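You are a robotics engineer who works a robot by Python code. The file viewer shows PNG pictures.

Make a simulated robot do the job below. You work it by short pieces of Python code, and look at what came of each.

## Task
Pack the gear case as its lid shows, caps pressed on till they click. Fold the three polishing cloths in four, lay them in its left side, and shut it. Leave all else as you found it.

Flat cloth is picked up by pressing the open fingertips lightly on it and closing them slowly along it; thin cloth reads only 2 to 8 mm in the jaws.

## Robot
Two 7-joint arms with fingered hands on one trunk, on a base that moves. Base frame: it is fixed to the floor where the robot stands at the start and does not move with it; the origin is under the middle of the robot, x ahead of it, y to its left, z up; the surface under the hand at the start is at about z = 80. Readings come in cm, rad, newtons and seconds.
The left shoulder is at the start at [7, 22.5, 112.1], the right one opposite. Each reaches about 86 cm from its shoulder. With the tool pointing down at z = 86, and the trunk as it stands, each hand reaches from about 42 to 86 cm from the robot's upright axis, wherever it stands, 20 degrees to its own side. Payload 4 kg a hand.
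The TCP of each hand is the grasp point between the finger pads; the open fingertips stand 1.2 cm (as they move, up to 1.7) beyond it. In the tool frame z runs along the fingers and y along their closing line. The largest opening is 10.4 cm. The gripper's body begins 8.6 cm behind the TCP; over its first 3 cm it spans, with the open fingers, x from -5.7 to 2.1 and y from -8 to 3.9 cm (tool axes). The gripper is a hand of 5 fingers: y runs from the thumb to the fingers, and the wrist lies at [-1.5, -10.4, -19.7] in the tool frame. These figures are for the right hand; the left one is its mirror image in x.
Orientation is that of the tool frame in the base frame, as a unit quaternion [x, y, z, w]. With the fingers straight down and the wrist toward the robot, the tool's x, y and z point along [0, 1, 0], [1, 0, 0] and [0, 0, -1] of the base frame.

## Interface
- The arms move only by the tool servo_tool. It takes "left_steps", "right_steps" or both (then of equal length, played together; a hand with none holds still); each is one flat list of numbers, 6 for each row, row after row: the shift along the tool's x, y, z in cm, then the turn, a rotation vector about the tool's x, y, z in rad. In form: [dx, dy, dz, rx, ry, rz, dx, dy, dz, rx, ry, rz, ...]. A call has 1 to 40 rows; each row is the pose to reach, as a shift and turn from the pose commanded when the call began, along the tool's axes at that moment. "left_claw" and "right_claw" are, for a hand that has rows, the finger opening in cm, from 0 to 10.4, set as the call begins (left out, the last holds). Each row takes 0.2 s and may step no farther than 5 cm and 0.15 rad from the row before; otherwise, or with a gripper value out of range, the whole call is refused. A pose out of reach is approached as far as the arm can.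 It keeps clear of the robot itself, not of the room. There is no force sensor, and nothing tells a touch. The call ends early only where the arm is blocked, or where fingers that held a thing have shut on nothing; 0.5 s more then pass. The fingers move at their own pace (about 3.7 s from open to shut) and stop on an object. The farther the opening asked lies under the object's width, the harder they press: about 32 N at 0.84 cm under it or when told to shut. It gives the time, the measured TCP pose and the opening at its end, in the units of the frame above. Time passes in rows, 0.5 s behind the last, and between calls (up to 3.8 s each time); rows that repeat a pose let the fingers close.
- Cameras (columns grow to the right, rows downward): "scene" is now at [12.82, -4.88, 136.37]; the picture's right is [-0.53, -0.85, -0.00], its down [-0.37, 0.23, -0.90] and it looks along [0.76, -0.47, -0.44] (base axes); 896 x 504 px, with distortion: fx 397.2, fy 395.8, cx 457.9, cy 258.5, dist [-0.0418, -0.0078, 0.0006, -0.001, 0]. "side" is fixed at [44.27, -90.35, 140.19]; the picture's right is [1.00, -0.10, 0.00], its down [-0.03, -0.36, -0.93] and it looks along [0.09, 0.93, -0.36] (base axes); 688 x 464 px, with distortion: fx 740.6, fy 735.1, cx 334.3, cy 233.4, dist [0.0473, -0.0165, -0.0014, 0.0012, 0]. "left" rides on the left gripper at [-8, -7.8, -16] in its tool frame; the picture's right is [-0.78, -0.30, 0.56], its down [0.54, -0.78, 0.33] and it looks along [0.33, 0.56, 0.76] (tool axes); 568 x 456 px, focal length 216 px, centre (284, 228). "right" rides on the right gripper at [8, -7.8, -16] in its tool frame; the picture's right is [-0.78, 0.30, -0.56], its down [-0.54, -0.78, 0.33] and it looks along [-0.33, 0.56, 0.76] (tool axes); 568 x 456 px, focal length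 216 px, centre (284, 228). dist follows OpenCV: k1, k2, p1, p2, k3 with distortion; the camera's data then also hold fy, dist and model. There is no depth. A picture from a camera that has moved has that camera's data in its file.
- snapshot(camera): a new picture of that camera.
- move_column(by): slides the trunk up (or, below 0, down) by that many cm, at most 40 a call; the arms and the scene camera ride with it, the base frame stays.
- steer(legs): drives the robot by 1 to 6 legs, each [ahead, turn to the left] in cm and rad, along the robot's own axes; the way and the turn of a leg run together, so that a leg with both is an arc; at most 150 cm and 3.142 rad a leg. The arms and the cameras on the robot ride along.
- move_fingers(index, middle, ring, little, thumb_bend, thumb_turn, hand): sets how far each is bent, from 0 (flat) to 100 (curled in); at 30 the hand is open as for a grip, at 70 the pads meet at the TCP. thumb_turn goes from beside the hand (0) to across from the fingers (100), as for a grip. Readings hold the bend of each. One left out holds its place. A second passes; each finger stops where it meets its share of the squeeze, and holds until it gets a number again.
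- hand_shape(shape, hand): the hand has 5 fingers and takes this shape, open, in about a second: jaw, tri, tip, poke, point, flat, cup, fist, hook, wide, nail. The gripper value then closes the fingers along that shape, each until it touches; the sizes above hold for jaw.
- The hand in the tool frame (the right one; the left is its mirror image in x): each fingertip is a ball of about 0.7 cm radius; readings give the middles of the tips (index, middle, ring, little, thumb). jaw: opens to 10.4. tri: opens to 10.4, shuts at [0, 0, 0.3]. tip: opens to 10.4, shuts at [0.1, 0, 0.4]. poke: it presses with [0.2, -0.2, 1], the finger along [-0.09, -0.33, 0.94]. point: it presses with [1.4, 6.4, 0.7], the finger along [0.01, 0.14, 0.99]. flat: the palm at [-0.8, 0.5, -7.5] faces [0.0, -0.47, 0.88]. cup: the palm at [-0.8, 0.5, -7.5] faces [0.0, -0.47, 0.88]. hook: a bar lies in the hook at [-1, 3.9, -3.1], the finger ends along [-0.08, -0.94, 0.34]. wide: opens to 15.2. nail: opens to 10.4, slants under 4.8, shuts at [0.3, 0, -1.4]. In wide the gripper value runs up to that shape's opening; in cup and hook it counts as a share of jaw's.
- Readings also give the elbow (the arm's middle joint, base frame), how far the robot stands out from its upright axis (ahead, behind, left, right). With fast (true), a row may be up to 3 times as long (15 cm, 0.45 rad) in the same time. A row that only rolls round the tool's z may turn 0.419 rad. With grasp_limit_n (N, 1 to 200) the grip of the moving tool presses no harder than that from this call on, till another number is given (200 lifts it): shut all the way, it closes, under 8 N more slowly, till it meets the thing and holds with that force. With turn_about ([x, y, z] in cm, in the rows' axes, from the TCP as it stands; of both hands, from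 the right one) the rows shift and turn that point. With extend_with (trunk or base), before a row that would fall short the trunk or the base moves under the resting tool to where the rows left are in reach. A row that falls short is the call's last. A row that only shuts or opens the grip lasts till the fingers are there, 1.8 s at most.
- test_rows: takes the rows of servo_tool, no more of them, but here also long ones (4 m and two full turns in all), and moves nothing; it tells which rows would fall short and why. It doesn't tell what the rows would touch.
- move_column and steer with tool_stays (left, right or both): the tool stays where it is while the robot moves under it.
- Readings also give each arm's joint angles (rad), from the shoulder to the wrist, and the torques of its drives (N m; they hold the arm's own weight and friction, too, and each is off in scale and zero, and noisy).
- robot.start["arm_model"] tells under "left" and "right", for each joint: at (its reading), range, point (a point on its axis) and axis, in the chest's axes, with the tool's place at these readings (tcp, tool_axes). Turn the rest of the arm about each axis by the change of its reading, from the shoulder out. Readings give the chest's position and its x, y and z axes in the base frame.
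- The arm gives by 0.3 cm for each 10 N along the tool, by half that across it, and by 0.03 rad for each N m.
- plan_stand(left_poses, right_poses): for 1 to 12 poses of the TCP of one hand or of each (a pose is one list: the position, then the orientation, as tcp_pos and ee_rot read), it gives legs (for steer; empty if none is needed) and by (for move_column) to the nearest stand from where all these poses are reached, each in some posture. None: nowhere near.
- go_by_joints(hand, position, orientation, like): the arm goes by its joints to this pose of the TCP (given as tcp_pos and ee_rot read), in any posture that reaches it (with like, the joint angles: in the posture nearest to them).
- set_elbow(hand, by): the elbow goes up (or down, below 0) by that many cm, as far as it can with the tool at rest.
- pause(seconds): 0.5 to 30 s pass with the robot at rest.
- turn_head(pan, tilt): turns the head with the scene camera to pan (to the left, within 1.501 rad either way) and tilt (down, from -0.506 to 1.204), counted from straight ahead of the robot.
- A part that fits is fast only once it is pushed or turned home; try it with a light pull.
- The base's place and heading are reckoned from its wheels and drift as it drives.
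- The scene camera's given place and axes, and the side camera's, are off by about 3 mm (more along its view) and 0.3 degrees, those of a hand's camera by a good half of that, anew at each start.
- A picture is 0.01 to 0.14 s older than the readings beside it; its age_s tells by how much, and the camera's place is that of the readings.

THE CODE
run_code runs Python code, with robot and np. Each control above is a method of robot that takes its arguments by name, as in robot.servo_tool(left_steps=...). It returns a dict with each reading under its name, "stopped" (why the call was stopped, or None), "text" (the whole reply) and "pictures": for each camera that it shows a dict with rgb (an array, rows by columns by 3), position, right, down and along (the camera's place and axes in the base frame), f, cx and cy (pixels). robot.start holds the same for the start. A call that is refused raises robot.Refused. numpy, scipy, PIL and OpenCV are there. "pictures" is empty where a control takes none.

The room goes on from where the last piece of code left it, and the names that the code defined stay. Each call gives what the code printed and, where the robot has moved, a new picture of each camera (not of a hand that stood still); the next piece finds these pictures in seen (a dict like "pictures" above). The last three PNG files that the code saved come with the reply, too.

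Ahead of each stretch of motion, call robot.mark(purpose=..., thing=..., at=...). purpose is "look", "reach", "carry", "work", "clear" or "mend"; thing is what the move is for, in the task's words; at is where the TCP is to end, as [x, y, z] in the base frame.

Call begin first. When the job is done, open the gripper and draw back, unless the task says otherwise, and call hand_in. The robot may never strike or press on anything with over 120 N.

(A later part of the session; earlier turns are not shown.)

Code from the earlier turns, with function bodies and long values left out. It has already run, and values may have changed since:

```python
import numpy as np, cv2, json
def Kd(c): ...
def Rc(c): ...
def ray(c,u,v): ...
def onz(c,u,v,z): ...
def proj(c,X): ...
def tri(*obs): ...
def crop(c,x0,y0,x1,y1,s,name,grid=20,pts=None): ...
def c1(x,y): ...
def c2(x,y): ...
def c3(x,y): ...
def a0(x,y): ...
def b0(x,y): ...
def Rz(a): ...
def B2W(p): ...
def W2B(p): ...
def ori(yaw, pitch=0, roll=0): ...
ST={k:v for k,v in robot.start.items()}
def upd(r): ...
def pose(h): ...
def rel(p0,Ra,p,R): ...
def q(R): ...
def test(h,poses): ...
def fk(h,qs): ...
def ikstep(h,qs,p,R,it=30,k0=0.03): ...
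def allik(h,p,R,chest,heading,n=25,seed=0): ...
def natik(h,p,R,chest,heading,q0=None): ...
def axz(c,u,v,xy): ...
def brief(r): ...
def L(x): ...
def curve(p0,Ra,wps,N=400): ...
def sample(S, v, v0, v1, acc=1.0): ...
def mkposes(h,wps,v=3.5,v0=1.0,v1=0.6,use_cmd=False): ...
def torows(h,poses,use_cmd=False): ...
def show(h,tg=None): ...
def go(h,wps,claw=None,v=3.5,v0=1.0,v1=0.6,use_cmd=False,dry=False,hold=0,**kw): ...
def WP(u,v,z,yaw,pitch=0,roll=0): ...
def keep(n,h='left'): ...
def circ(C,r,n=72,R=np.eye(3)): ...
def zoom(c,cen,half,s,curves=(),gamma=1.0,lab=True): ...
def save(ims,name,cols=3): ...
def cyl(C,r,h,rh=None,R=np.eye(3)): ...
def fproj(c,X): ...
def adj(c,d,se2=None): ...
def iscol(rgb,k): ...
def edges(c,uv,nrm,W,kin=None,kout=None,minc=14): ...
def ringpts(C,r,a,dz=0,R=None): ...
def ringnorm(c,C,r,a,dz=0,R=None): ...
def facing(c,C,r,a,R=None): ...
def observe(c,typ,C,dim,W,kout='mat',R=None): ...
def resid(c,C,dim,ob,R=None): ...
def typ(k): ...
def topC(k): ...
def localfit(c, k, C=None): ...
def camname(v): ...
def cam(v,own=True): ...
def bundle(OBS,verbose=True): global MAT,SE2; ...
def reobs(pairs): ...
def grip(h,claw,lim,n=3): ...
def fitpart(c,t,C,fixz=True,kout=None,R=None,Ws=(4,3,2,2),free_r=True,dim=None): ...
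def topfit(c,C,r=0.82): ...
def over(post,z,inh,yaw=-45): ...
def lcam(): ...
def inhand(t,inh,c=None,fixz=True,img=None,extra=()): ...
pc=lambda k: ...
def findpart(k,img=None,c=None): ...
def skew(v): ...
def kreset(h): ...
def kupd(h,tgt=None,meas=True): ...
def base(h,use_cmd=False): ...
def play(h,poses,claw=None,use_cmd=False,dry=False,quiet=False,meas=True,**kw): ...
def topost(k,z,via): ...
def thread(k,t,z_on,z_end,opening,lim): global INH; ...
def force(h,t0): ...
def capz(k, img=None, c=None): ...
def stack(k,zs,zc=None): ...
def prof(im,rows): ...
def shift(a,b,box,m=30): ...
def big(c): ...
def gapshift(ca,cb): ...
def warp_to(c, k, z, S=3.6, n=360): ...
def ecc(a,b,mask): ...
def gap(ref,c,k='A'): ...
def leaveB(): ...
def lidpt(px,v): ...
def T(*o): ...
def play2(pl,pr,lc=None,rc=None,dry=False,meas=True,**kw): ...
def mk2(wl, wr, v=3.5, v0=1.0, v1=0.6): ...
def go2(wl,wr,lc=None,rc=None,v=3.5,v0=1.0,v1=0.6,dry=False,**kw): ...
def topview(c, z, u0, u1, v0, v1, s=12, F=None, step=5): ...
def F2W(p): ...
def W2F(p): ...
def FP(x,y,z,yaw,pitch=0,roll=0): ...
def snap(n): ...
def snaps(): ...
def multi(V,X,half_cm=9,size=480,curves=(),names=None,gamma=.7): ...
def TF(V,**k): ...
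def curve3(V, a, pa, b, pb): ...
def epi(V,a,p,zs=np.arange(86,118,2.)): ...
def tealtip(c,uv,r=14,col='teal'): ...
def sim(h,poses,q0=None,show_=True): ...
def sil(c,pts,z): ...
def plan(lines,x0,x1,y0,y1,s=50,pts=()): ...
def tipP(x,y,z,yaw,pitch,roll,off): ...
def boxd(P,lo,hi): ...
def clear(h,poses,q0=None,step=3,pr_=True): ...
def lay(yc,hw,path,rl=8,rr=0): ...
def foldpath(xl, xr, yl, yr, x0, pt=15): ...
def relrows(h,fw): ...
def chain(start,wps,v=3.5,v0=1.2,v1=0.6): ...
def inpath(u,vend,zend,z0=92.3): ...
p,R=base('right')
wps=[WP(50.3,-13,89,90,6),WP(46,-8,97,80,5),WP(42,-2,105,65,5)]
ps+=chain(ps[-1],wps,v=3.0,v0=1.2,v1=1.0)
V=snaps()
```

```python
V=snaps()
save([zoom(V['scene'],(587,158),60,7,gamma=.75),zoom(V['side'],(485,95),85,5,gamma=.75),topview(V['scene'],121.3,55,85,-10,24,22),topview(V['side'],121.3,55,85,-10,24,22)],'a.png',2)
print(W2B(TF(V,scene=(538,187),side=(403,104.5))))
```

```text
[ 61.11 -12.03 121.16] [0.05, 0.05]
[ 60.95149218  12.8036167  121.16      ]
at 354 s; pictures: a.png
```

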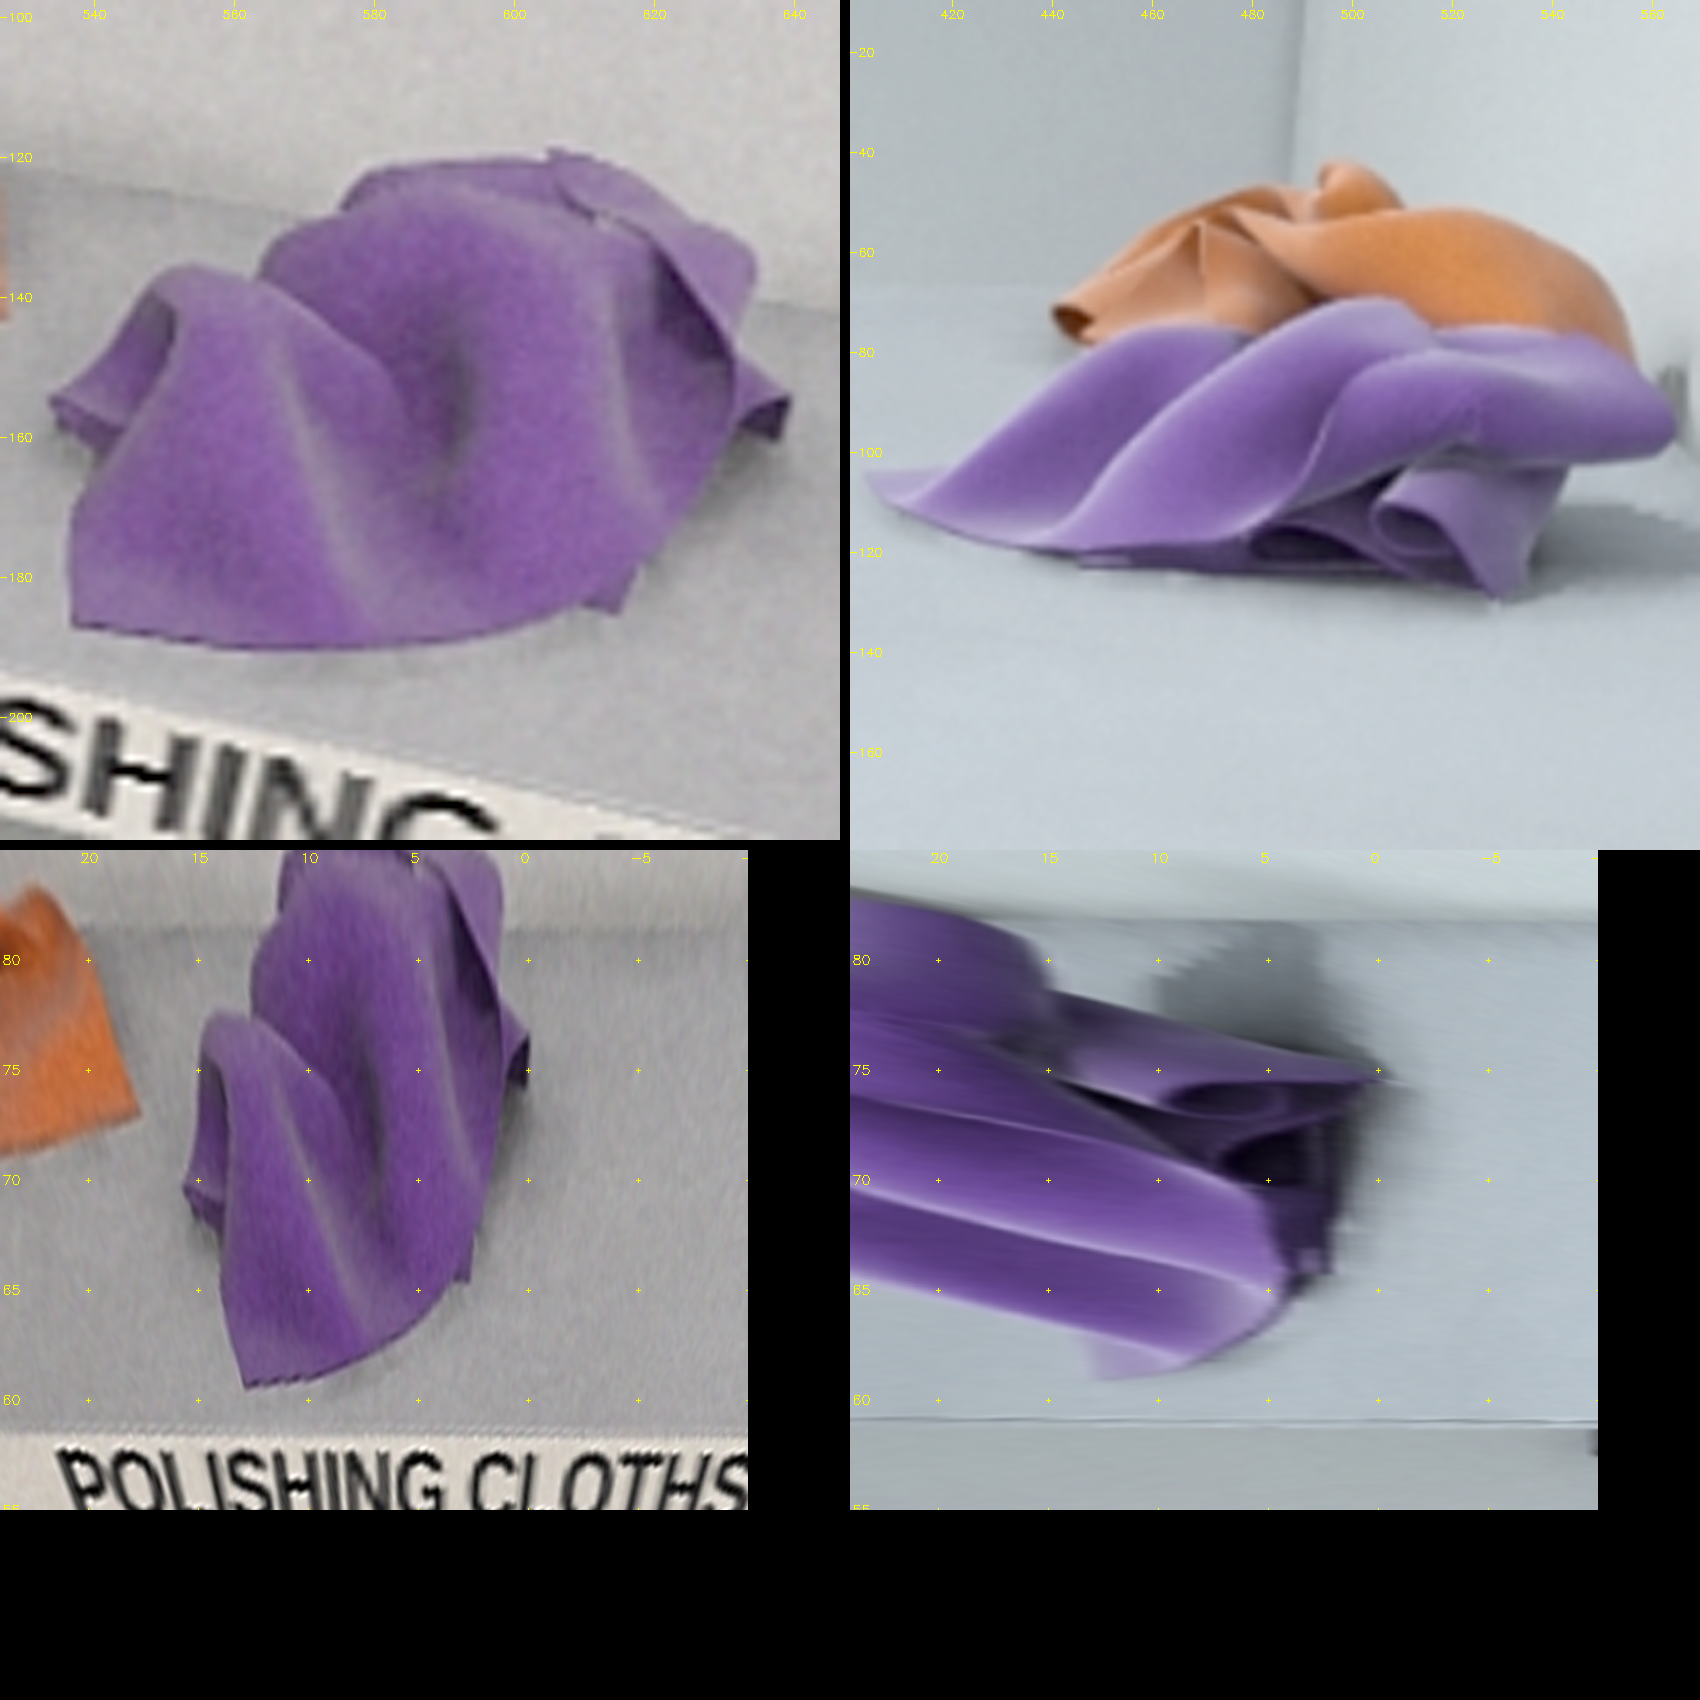

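```python
wps=[FP(45,21,110,-35,3),FP(49,10,127,-55,3),WP(55,14,131,-52,4),WP(62.6,10.3,127.5,-52,4)]
ps=mkposes('left',wps,v=4.2,v0=1.2,v1=0.8)
clear('left',ps,step=4);play('left',ps,dry=True)
```

```text
0 [42.4 23.8 98.6] [ 1.34  1.38 -1.83  2.32  0.61 -0.68  0.89] e 0.0 elbB [ -7.  56. 128.] shelf 26.3 lid 49.5
4 [ 45.5  20.2 112.1] [ 1.64  1.28 -1.62  2.27  1.32 -0.93  0.44] e 0.0 elbB [ -3.  57. 131.] shelf 19.4 lid 47.1
8 [ 48.5  11.3 126.2] [ 1.85  0.92 -1.42  1.97  1.74 -1.15  0.2 ] e 0.0 elbB [  7.  55. 137.] shelf 17.3 lid 43.9
12 [ 53.5  -3.5 130.6] [ 1.84  0.42 -1.36  1.49  1.85 -1.19 -0.06] e 0.0 elbB [ 21.  46. 139.] shelf 14.5 lid 35.3
16 [ 59.8 -13.2 129. ] [ 1.79  0.03 -1.33  0.93  1.85 -1.22 -0.37] e 0.0 elbB [ 28.  35. 138.] shelf 11.8 lid 28.7
18 [ 61.6 -15.  127.5] [ 1.76 -0.07 -1.32  0.77  1.84 -1.23 -0.45] e 0.0 elbB [ 29.  32. 137.] shelf 10.4 lid 26.8
left min clearance [10.4 26.8]
19 rows every row is in reach
at 354 s; pictures: scene, side
```

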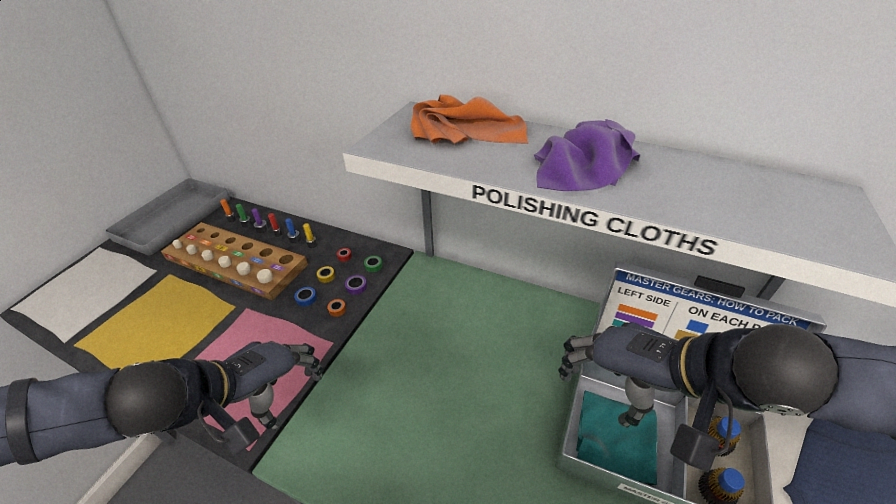

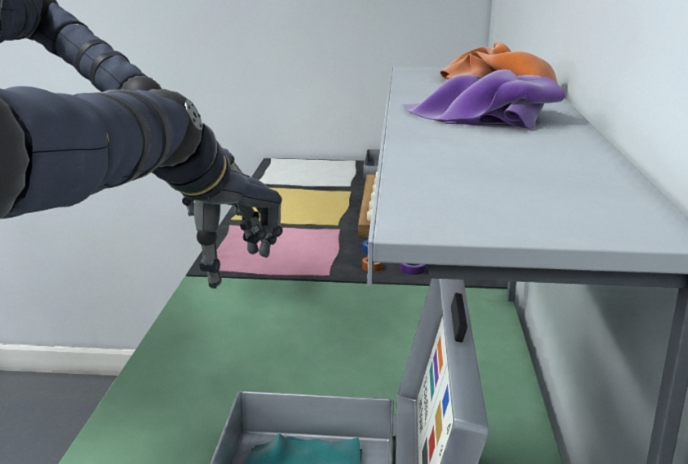

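```python
robot.mark(purpose='reach',thing='purple polishing cloth',at=L(B2W([63.4,9.9,122])))
r=play('left',ps,claw=4.2)
V=snaps();p,R=pose('left');tips=np.array(ST['left_fingertips']);print(tips)
tg=WP(63.4,9.9,121.95,-52,4);T=tg[0]+tips[[0,1,4]]@tg[1].T;T[:,2]=121.2
save(multi(V,B2W([63.4,9.9,122]),half_cm=9,size=700,curves=[T],names=['scene','side','left']),'a.png',2)
```

```text
left t=358.0 B=[ 62.6   10.3  127.42] w=4.25 q=[ 1.8  -0.06 -1.4   0.77  1.93 -1.19 -0.47] elb=[ 29.  32. 138.] chest=130.45 err=[-0.   -0.   -0.08] rerr=[-0.001  0.002 -0.001]
[[-0.88  2.82  0.46]
 [ 0.94  2.87  0.34]
 [ 2.49 -0.64 -5.45]
 [ 3.78 -0.85 -6.18]
 [ 0.04 -2.8   0.29]]
at 358 s; pictures: scene, left, side, a.png
```

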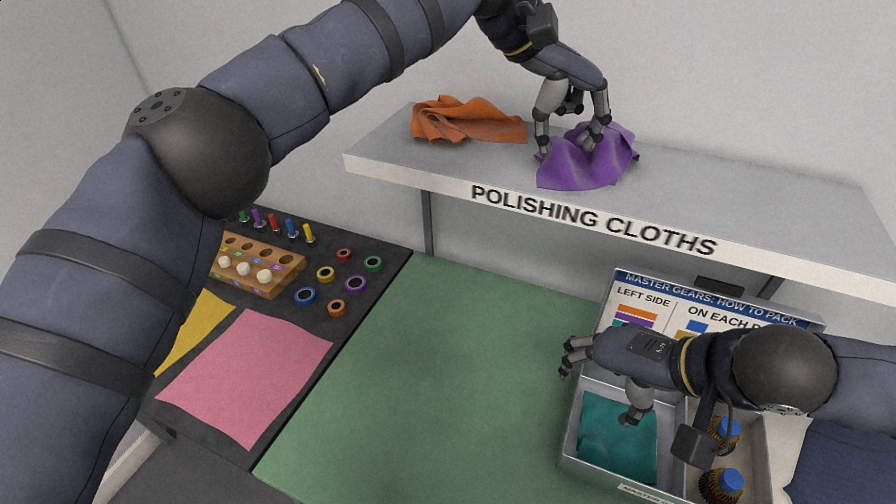

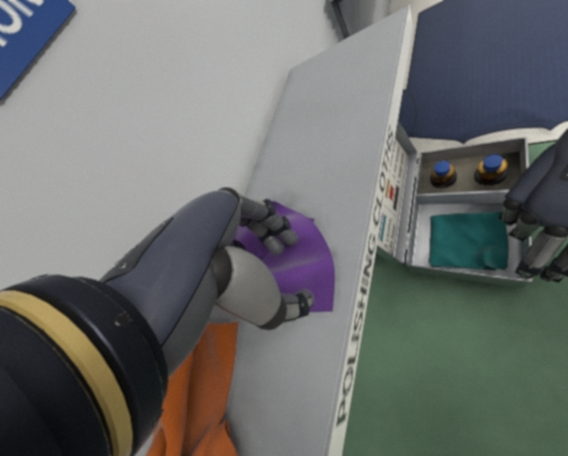

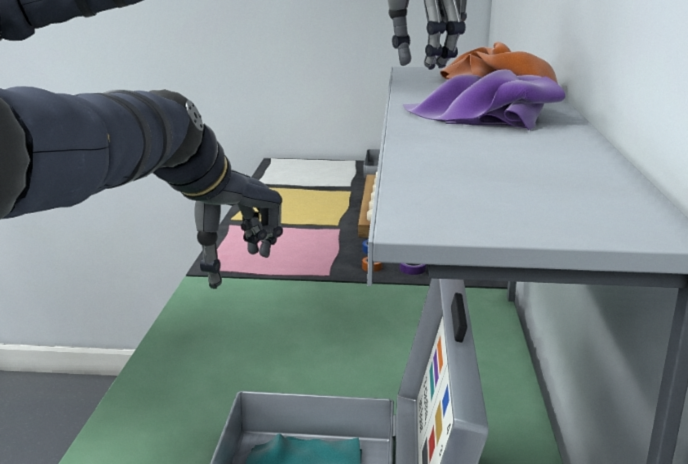

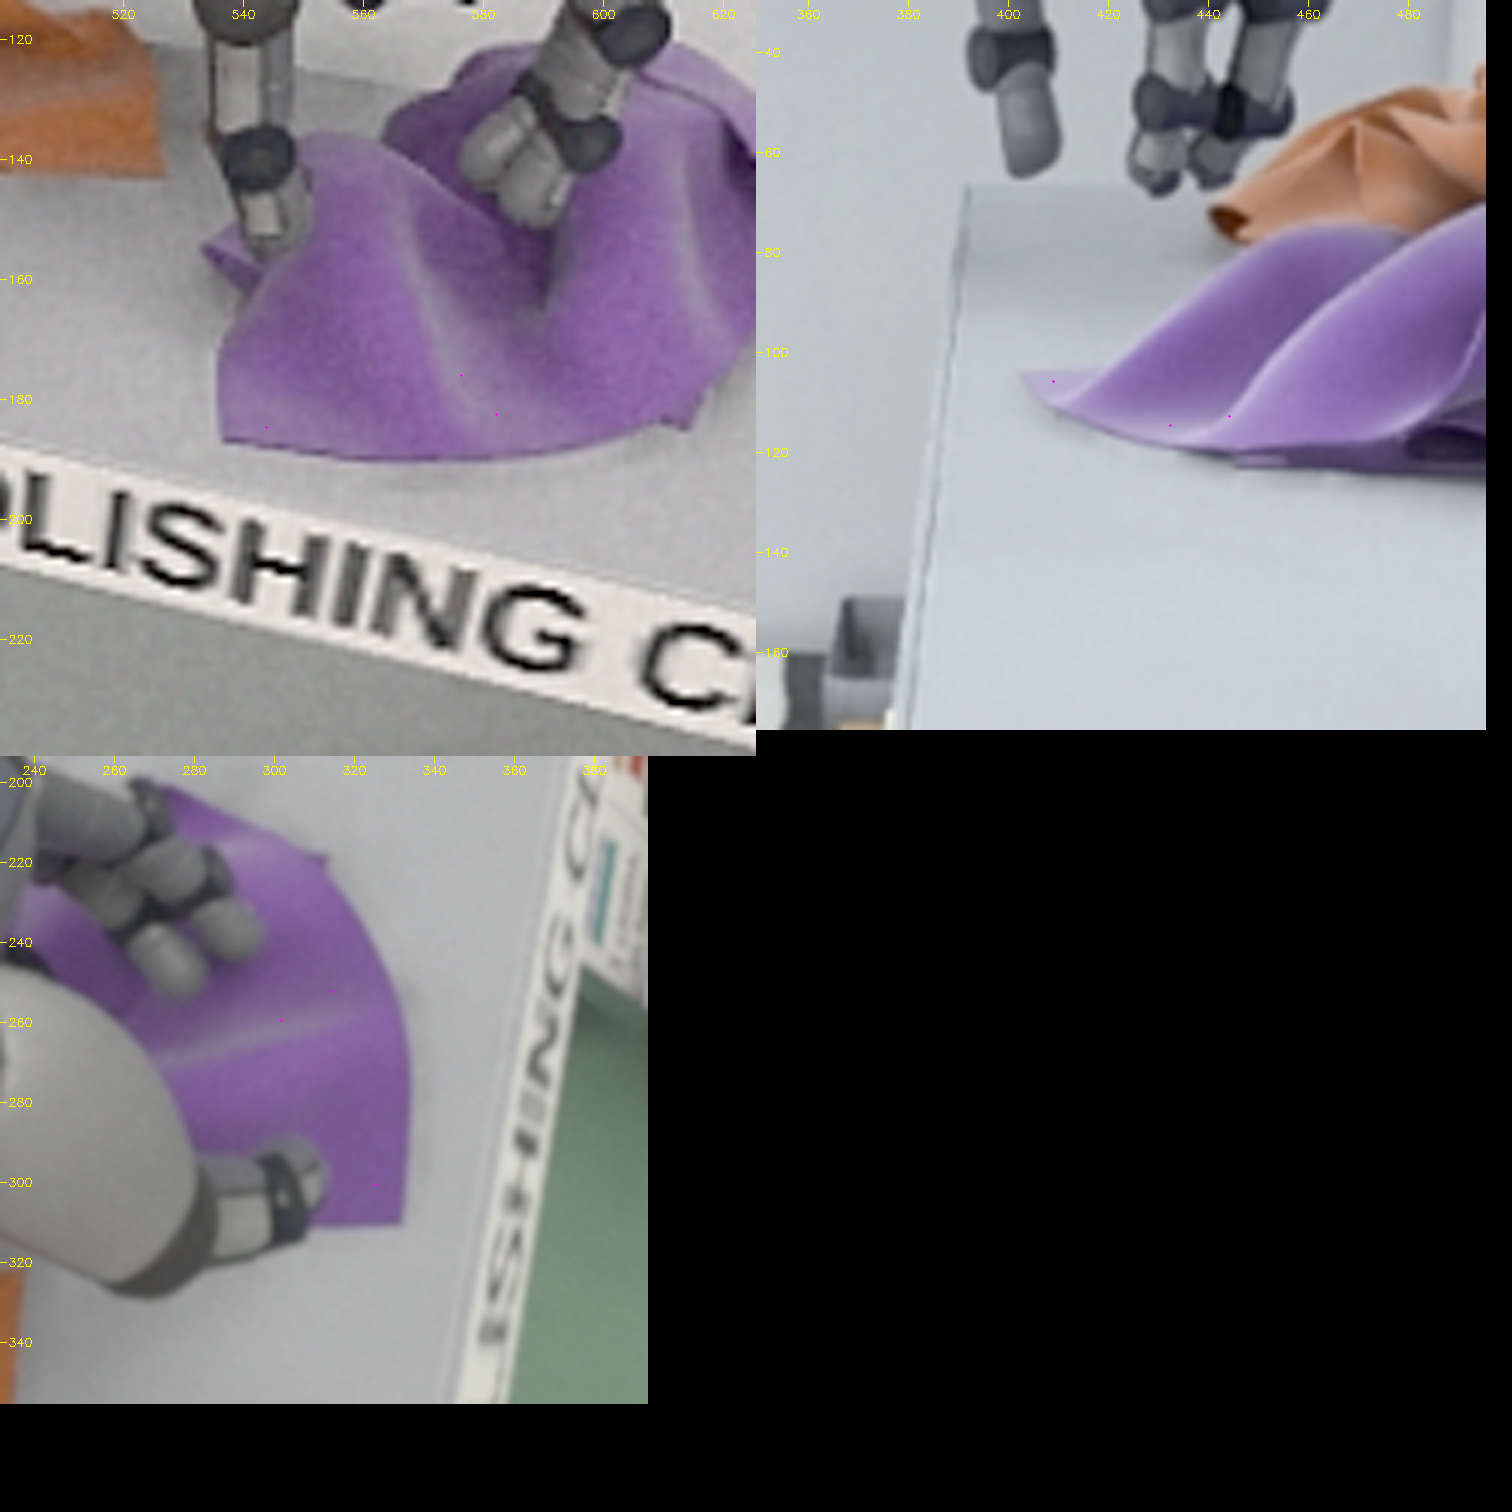

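```python
th=np.array([61.58,12.2]);a=np.radians(-60);d=np.array([np.cos(a),np.sin(a)]);c=th+2.63*d
r=go('left',[WP(c[0],c[1],125.2,-60,4),WP(c[0],c[1],123.0,-60,4)],claw=3.9,v=1.3,v0=0.8,v1=0.6)
T0=np.array(ST['left_joint torques'])
tg=WP(c[0],c[1],121.95,-60,4)
r=go('left',[tg],v=0.45,v0=0.45,v1=0.3,meas=False)
force('left',T0);p,R=pose('left');tips=np.array(ST['left_fingertips']);print(W2B((p+tips@R.T)[0]),W2B((p+tips@R.T)[1]),W2B((p+tips@R.T)[4]))
V=snaps()
save(multi(V,B2W([63,9.9,122]),half_cm=8,size=700,names=['scene','side','left']),'a.png',2)
```

```text
left t=359.6 B=[ 62.87   9.87 123.05] w=3.67 q=[ 1.72 -0.09 -1.41  0.7   1.99 -1.2  -0.67] elb=[ 30.  31. 136.] chest=130.42 err=[-0.02 -0.05  0.05] rerr=[-0.002  0.001 -0.   ]
left t=360.7 B=[ 62.8    9.9  122.47] w=3.74 q=[ 1.71 -0.09 -1.41  0.71  1.98 -1.19 -0.67] elb=[ 30.  31. 135.] chest=130.43 err=[-0.1  -0.03  0.52] rerr=[ 0.003 -0.001  0.002]
force on hand [0.1 0.2 7.9] dtau [-4.59 -0.27 -2.2   0.41 -0.51 -0.46 -0.06]
[ 63.4063388    7.13208494 122.14874464] [ 64.82006876   8.10213387 122.29493865] [ 61.58435058  12.24772522 121.96117194]
at 361 s; pictures: scene, left, side, a.png
```

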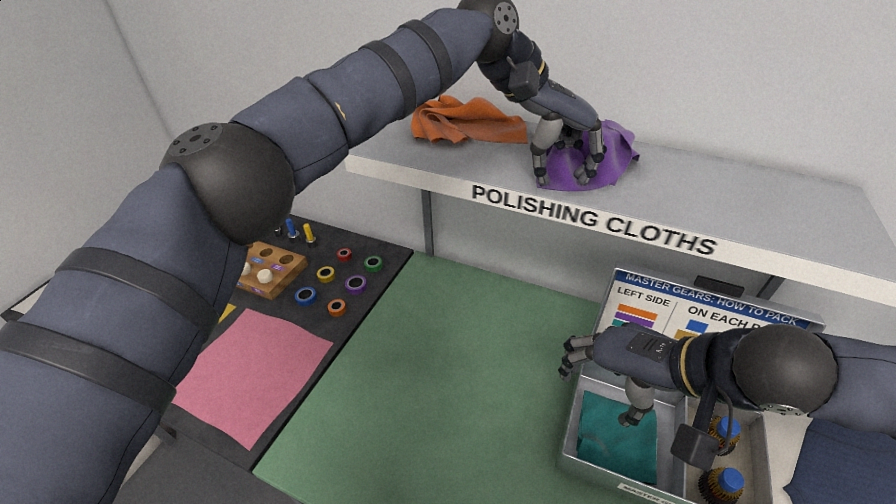

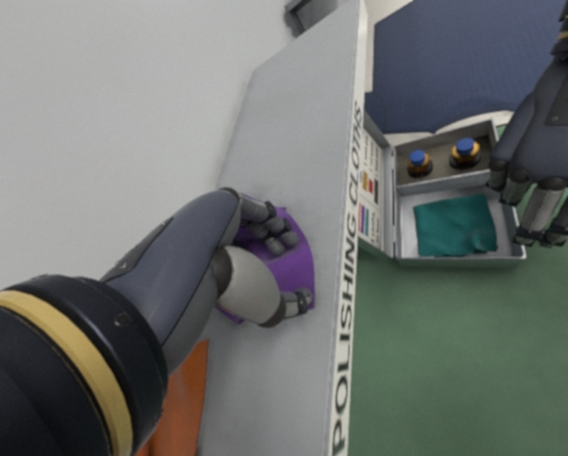

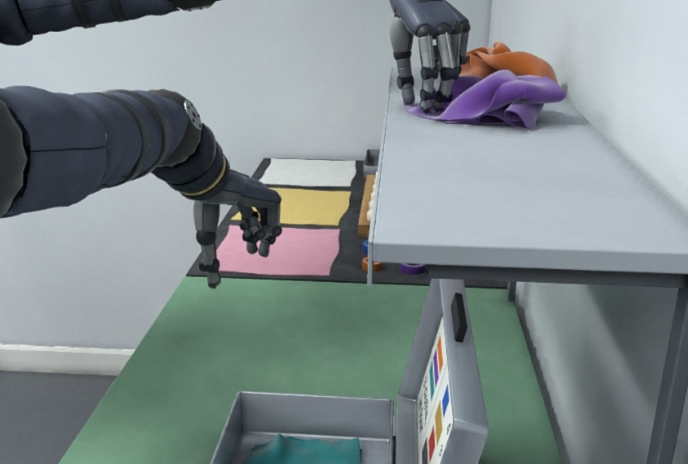

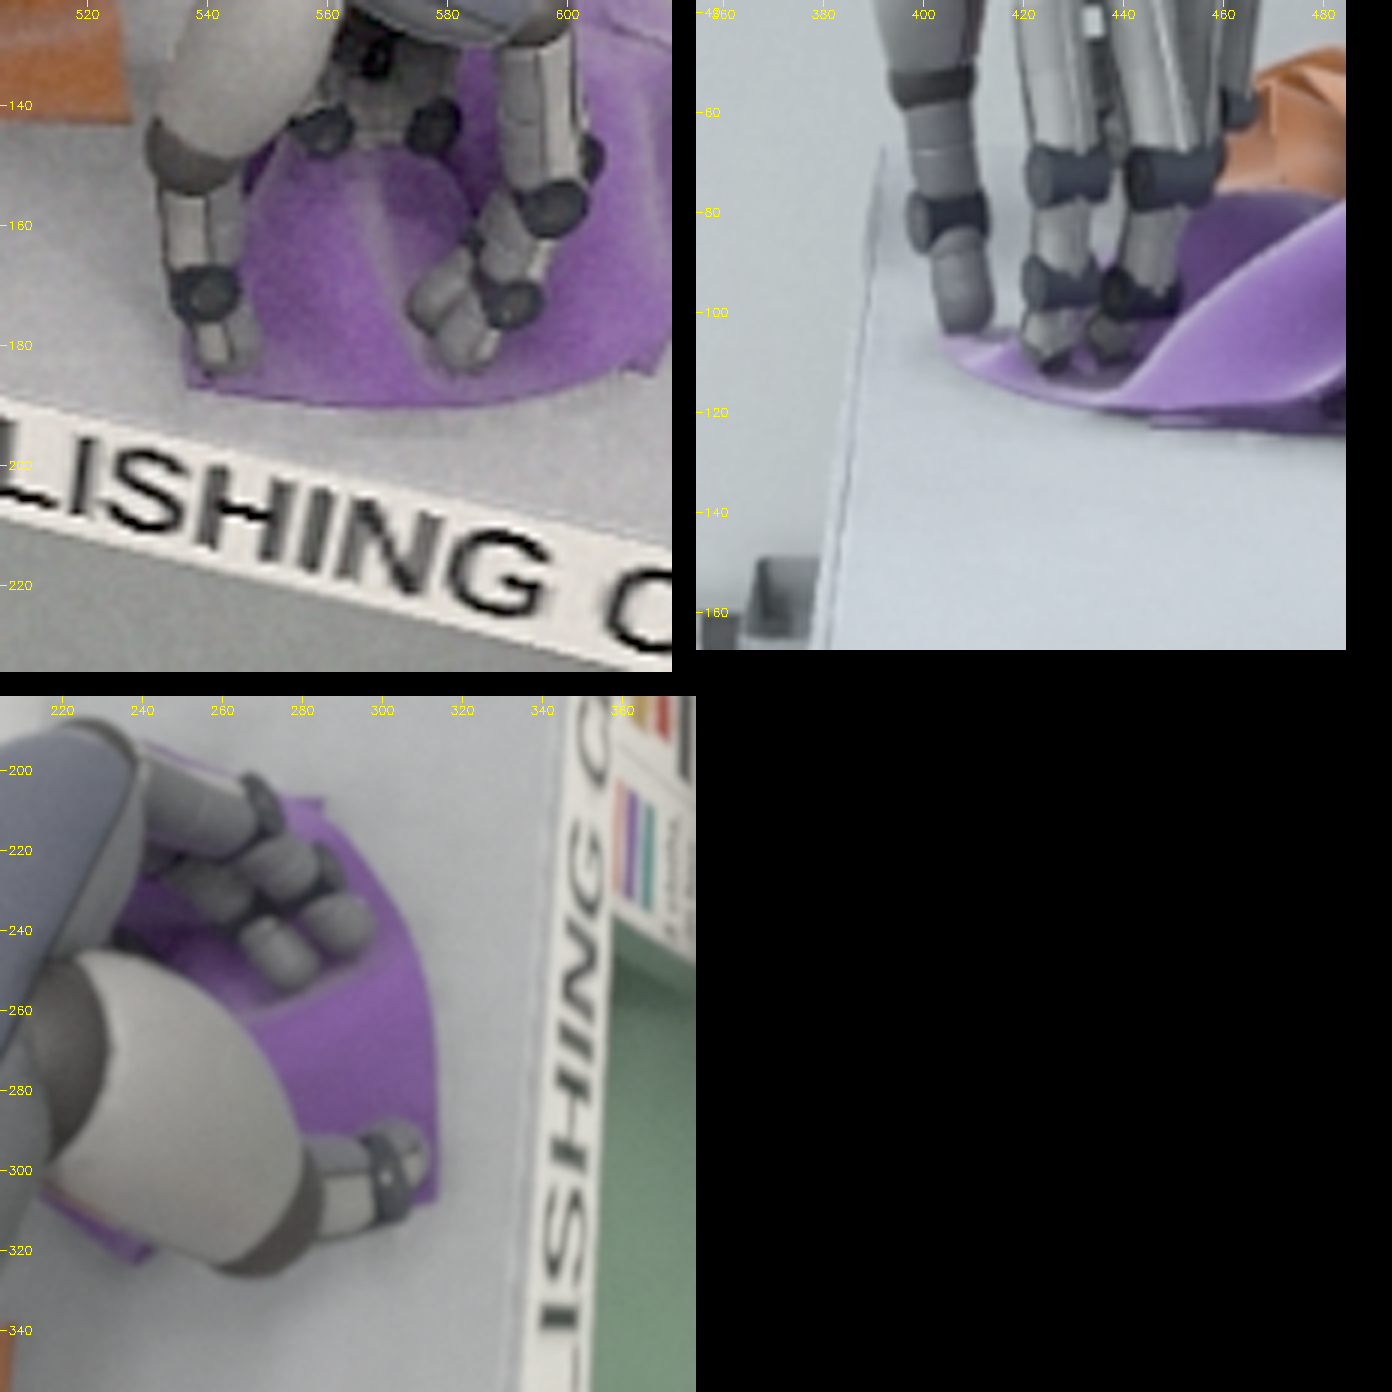

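```python
robot.mark(purpose='reach',thing='purple polishing cloth',at=L(tg[0]))
ps=[WP(c[0],c[1],121.95,-60,pt) for pt in (3.3,3.2,3.4,3.7,4,4.3,4.6,4.8,4.8)]
r=play('left',ps,claw=0,meas=False,grasp_limit_n=20)
print(r['left_fingertips'])
V=snaps()
save(multi(V,B2W([63,9.9,122]),half_cm=8,size=700,names=['scene','side','left']),'a.png',2)
```

```text
left t=363.0 B=[ 62.87   9.84 122.45] w=0.0 q=[ 1.7  -0.08 -1.4   0.73  1.98 -1.18 -0.67] elb=[ 30.  32. 135.] chest=130.42 err=[-0.03 -0.08  0.5 ] rerr=[0.001 0.    0.002]
[[-0.97, -0.09, 0.27], [0.89, 0.33, 0.48], [2.53, -0.67, -5.82], [3.54, -0.82, -6.4], [0.03, -1.2, 0.36]]
at 363 s; pictures: scene, left, side, a.png
```

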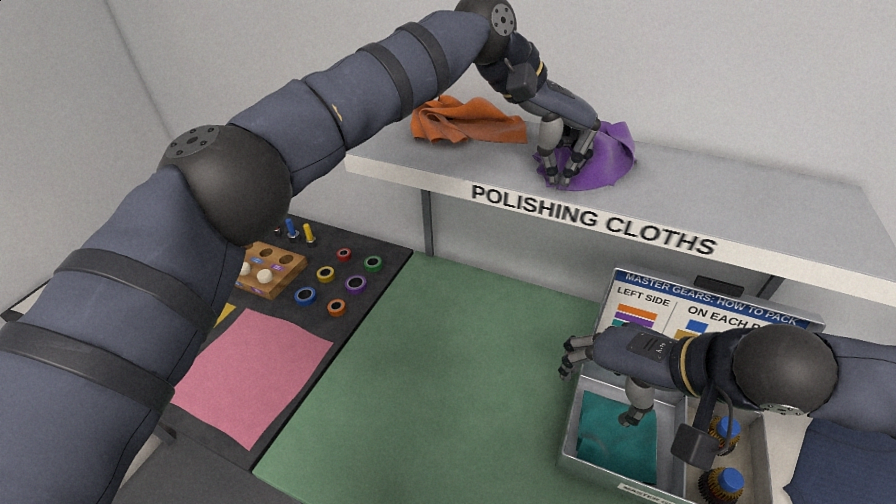

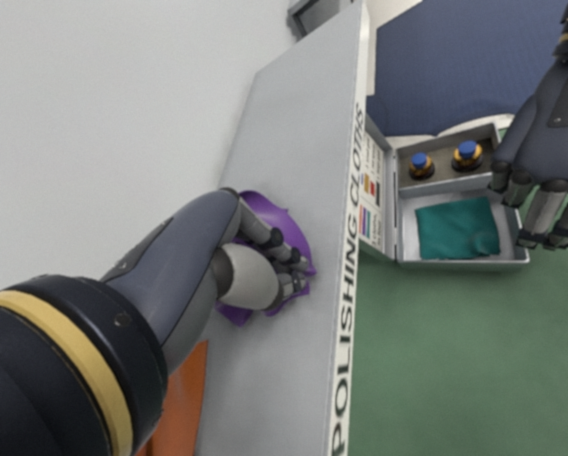

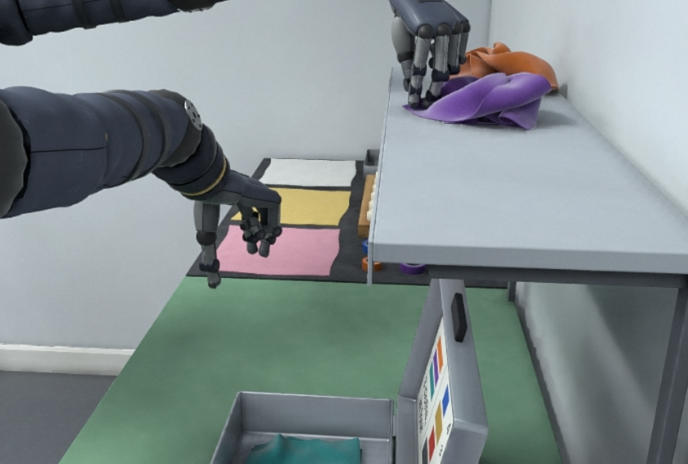

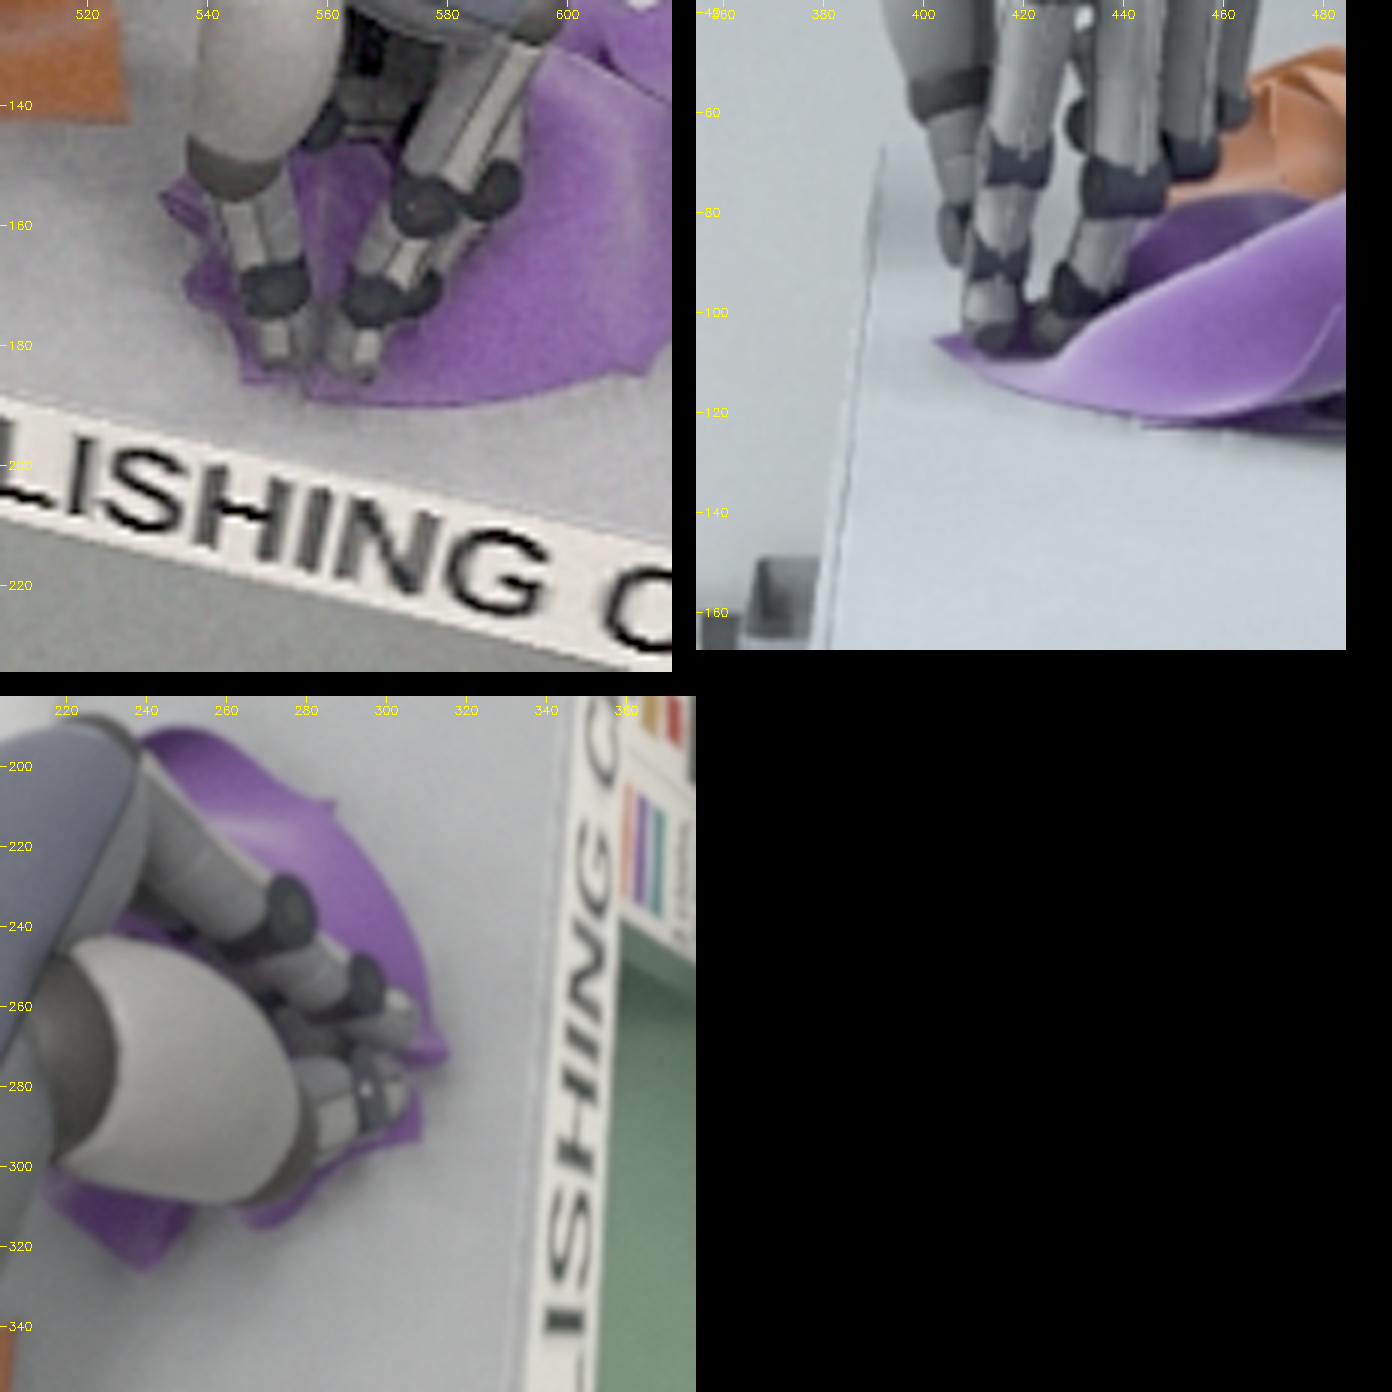

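```python
V=snaps();V2=snaps();V3=snaps()
def avg(n):
    c=dict(V[n]);c['rgb']=np.mean([W[n]['rgb'].astype(float) for W in(V,V2,V3)],0).astype(np.uint8);return c
save([zoom(avg('scene'),(560,168),26,14,gamma=.6),zoom(avg('side'),(425,92),26,14,gamma=.55),zoom(avg('left'),(288,275),30,12,gamma=.6)],'a.png',2)
```

```text
at 363 s; pictures: a.png
```

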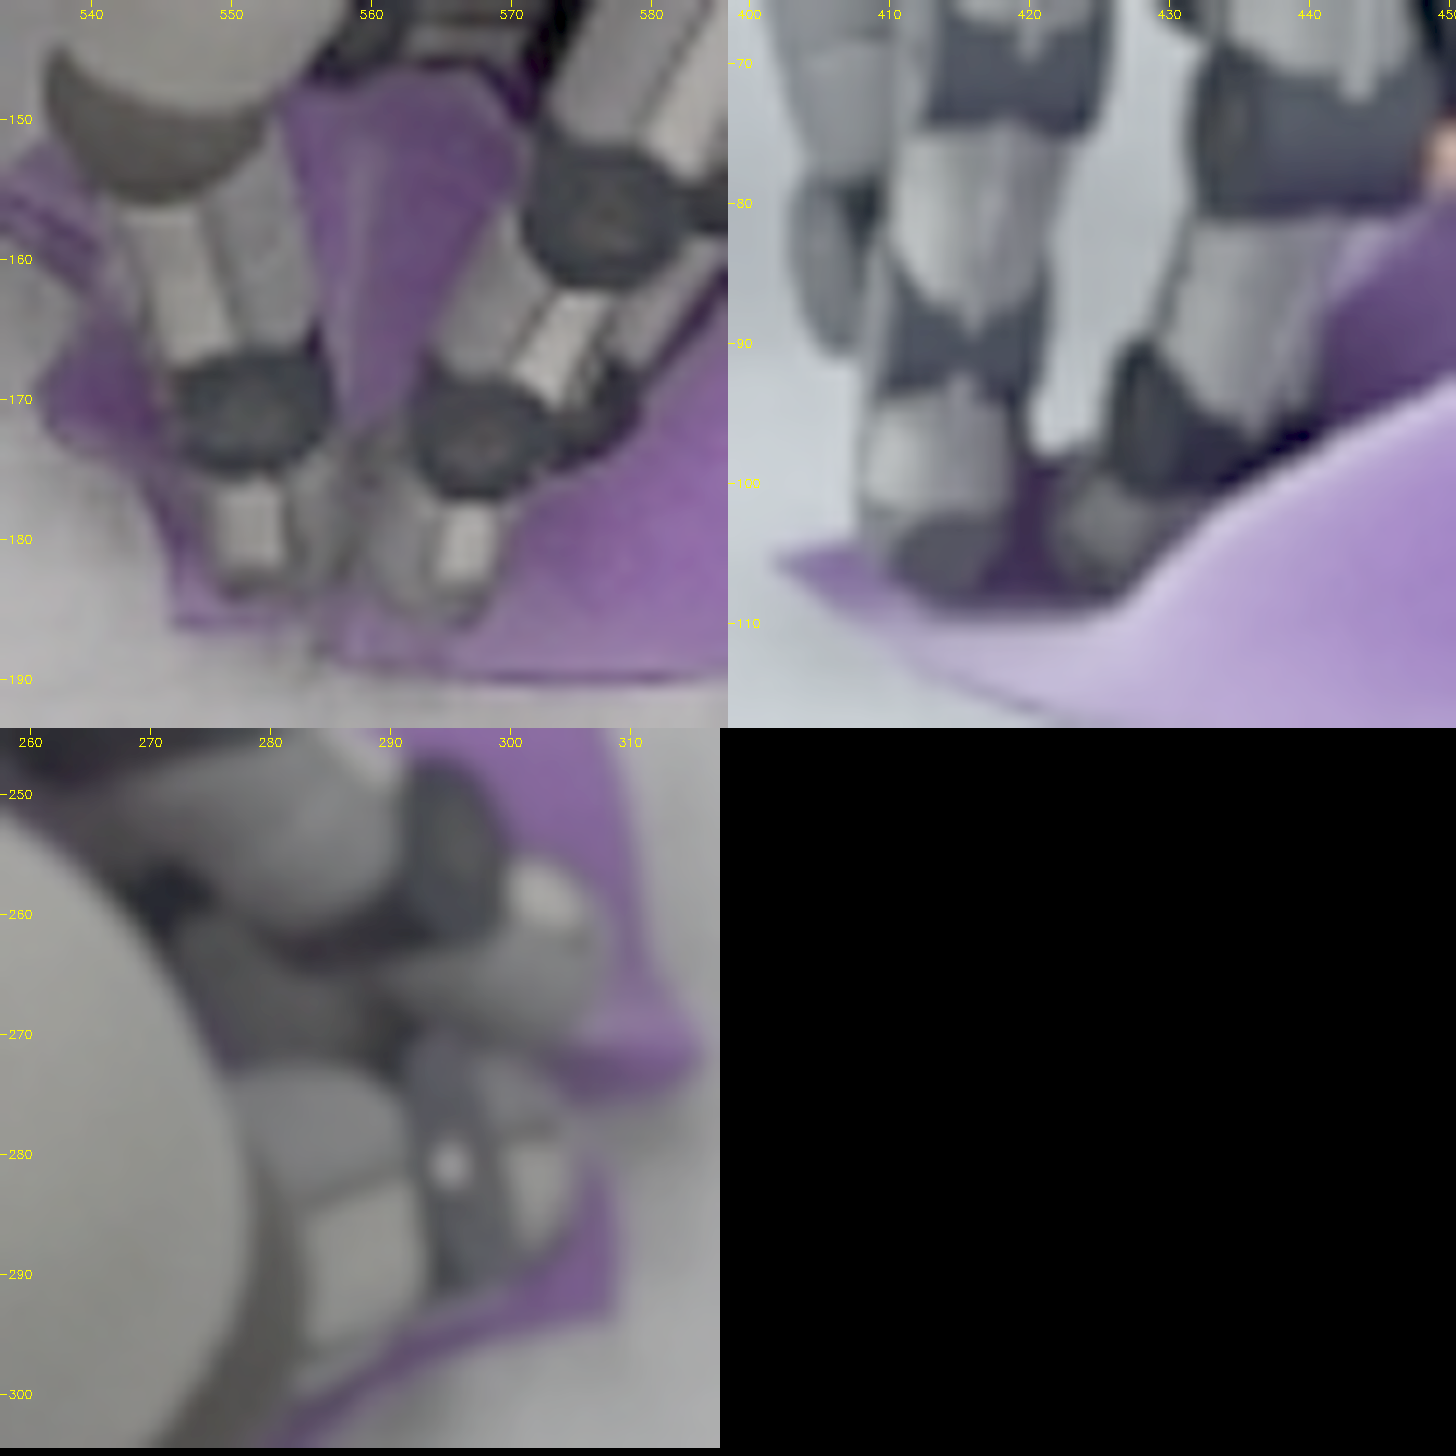

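```python
def thumbP(T,z,yaw,pitch,ty):
    R=ori(yaw,pitch,0);return (B2W([T[0],T[1],z])-R@np.array([0.03,ty,0.32]),R)
robot.mark(purpose='mend',thing='purple polishing cloth',at=L(B2W([62.2,9.2,122])))
T=(60.5,12.15)
ps=[thumbP((62.3,10.85),122.1,-60,6,-1.2),thumbP((61.7,11.3),122.25,-60,8,-1.2),thumbP((61.0,11.8),122.2,-60,10,-1.2),thumbP(T,121.9,-60,12,-1.2),thumbP(T,121.65,-60,13,-1.2)]
r=play('left',ps,meas=False)
ps=[thumbP(T,121.65,-60,pt,ty) for pt,ty in((14,-1.5),(14,-1.8),(14,-2.1),(14,-2.4),(14,-2.7),(14,-3.0),(14,-3.25),(13,-3.45),(10,-3.45),(7,-3.45),(4.5,-3.45),(2.5,-3.45))]
ps[-1]=thumbP(T,121.5,-60,2.5,-3.45)
r=play('left',ps,claw=5.5,meas=False)
p,R=pose('left');tips=np.array(ST['left_fingertips']);print([W2B((p+tips@R.T)[i]).round(2) for i in(0,1,4)])
V=snaps()
save(multi(V,B2W([62.5,9.5,122]),half_cm=8,size=700,names=['scene','side','left']),'a.png',2)
```

```text
left t=364.6 B=[ 60.96  11.18 122.68] w=0.0 q=[ 1.63  0.12 -1.35  1.03  1.96 -1.04 -0.61] elb=[ 28.  38. 133.] chest=130.43 err=[-0.07 -0.01  0.45] rerr=[ 0.002 -0.008  0.001]
left t=367.5 B=[ 62.07   9.03 122.33] w=5.64 q=[ 1.72 -0.09 -1.43  0.75  1.96 -1.2  -0.62] elb=[ 30.  31. 136.] chest=130.3 err=[-0.12 -0.14  0.36] rerr=[ 0.008 -0.002 -0.   ]
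[array([ 63.12,   5.54, 122.06]), array([ 64.6 ,   6.41, 122.05]), array([ 60.24,  12.34, 121.81])]
at 367 s; pictures: scene, left, side, a.png
```

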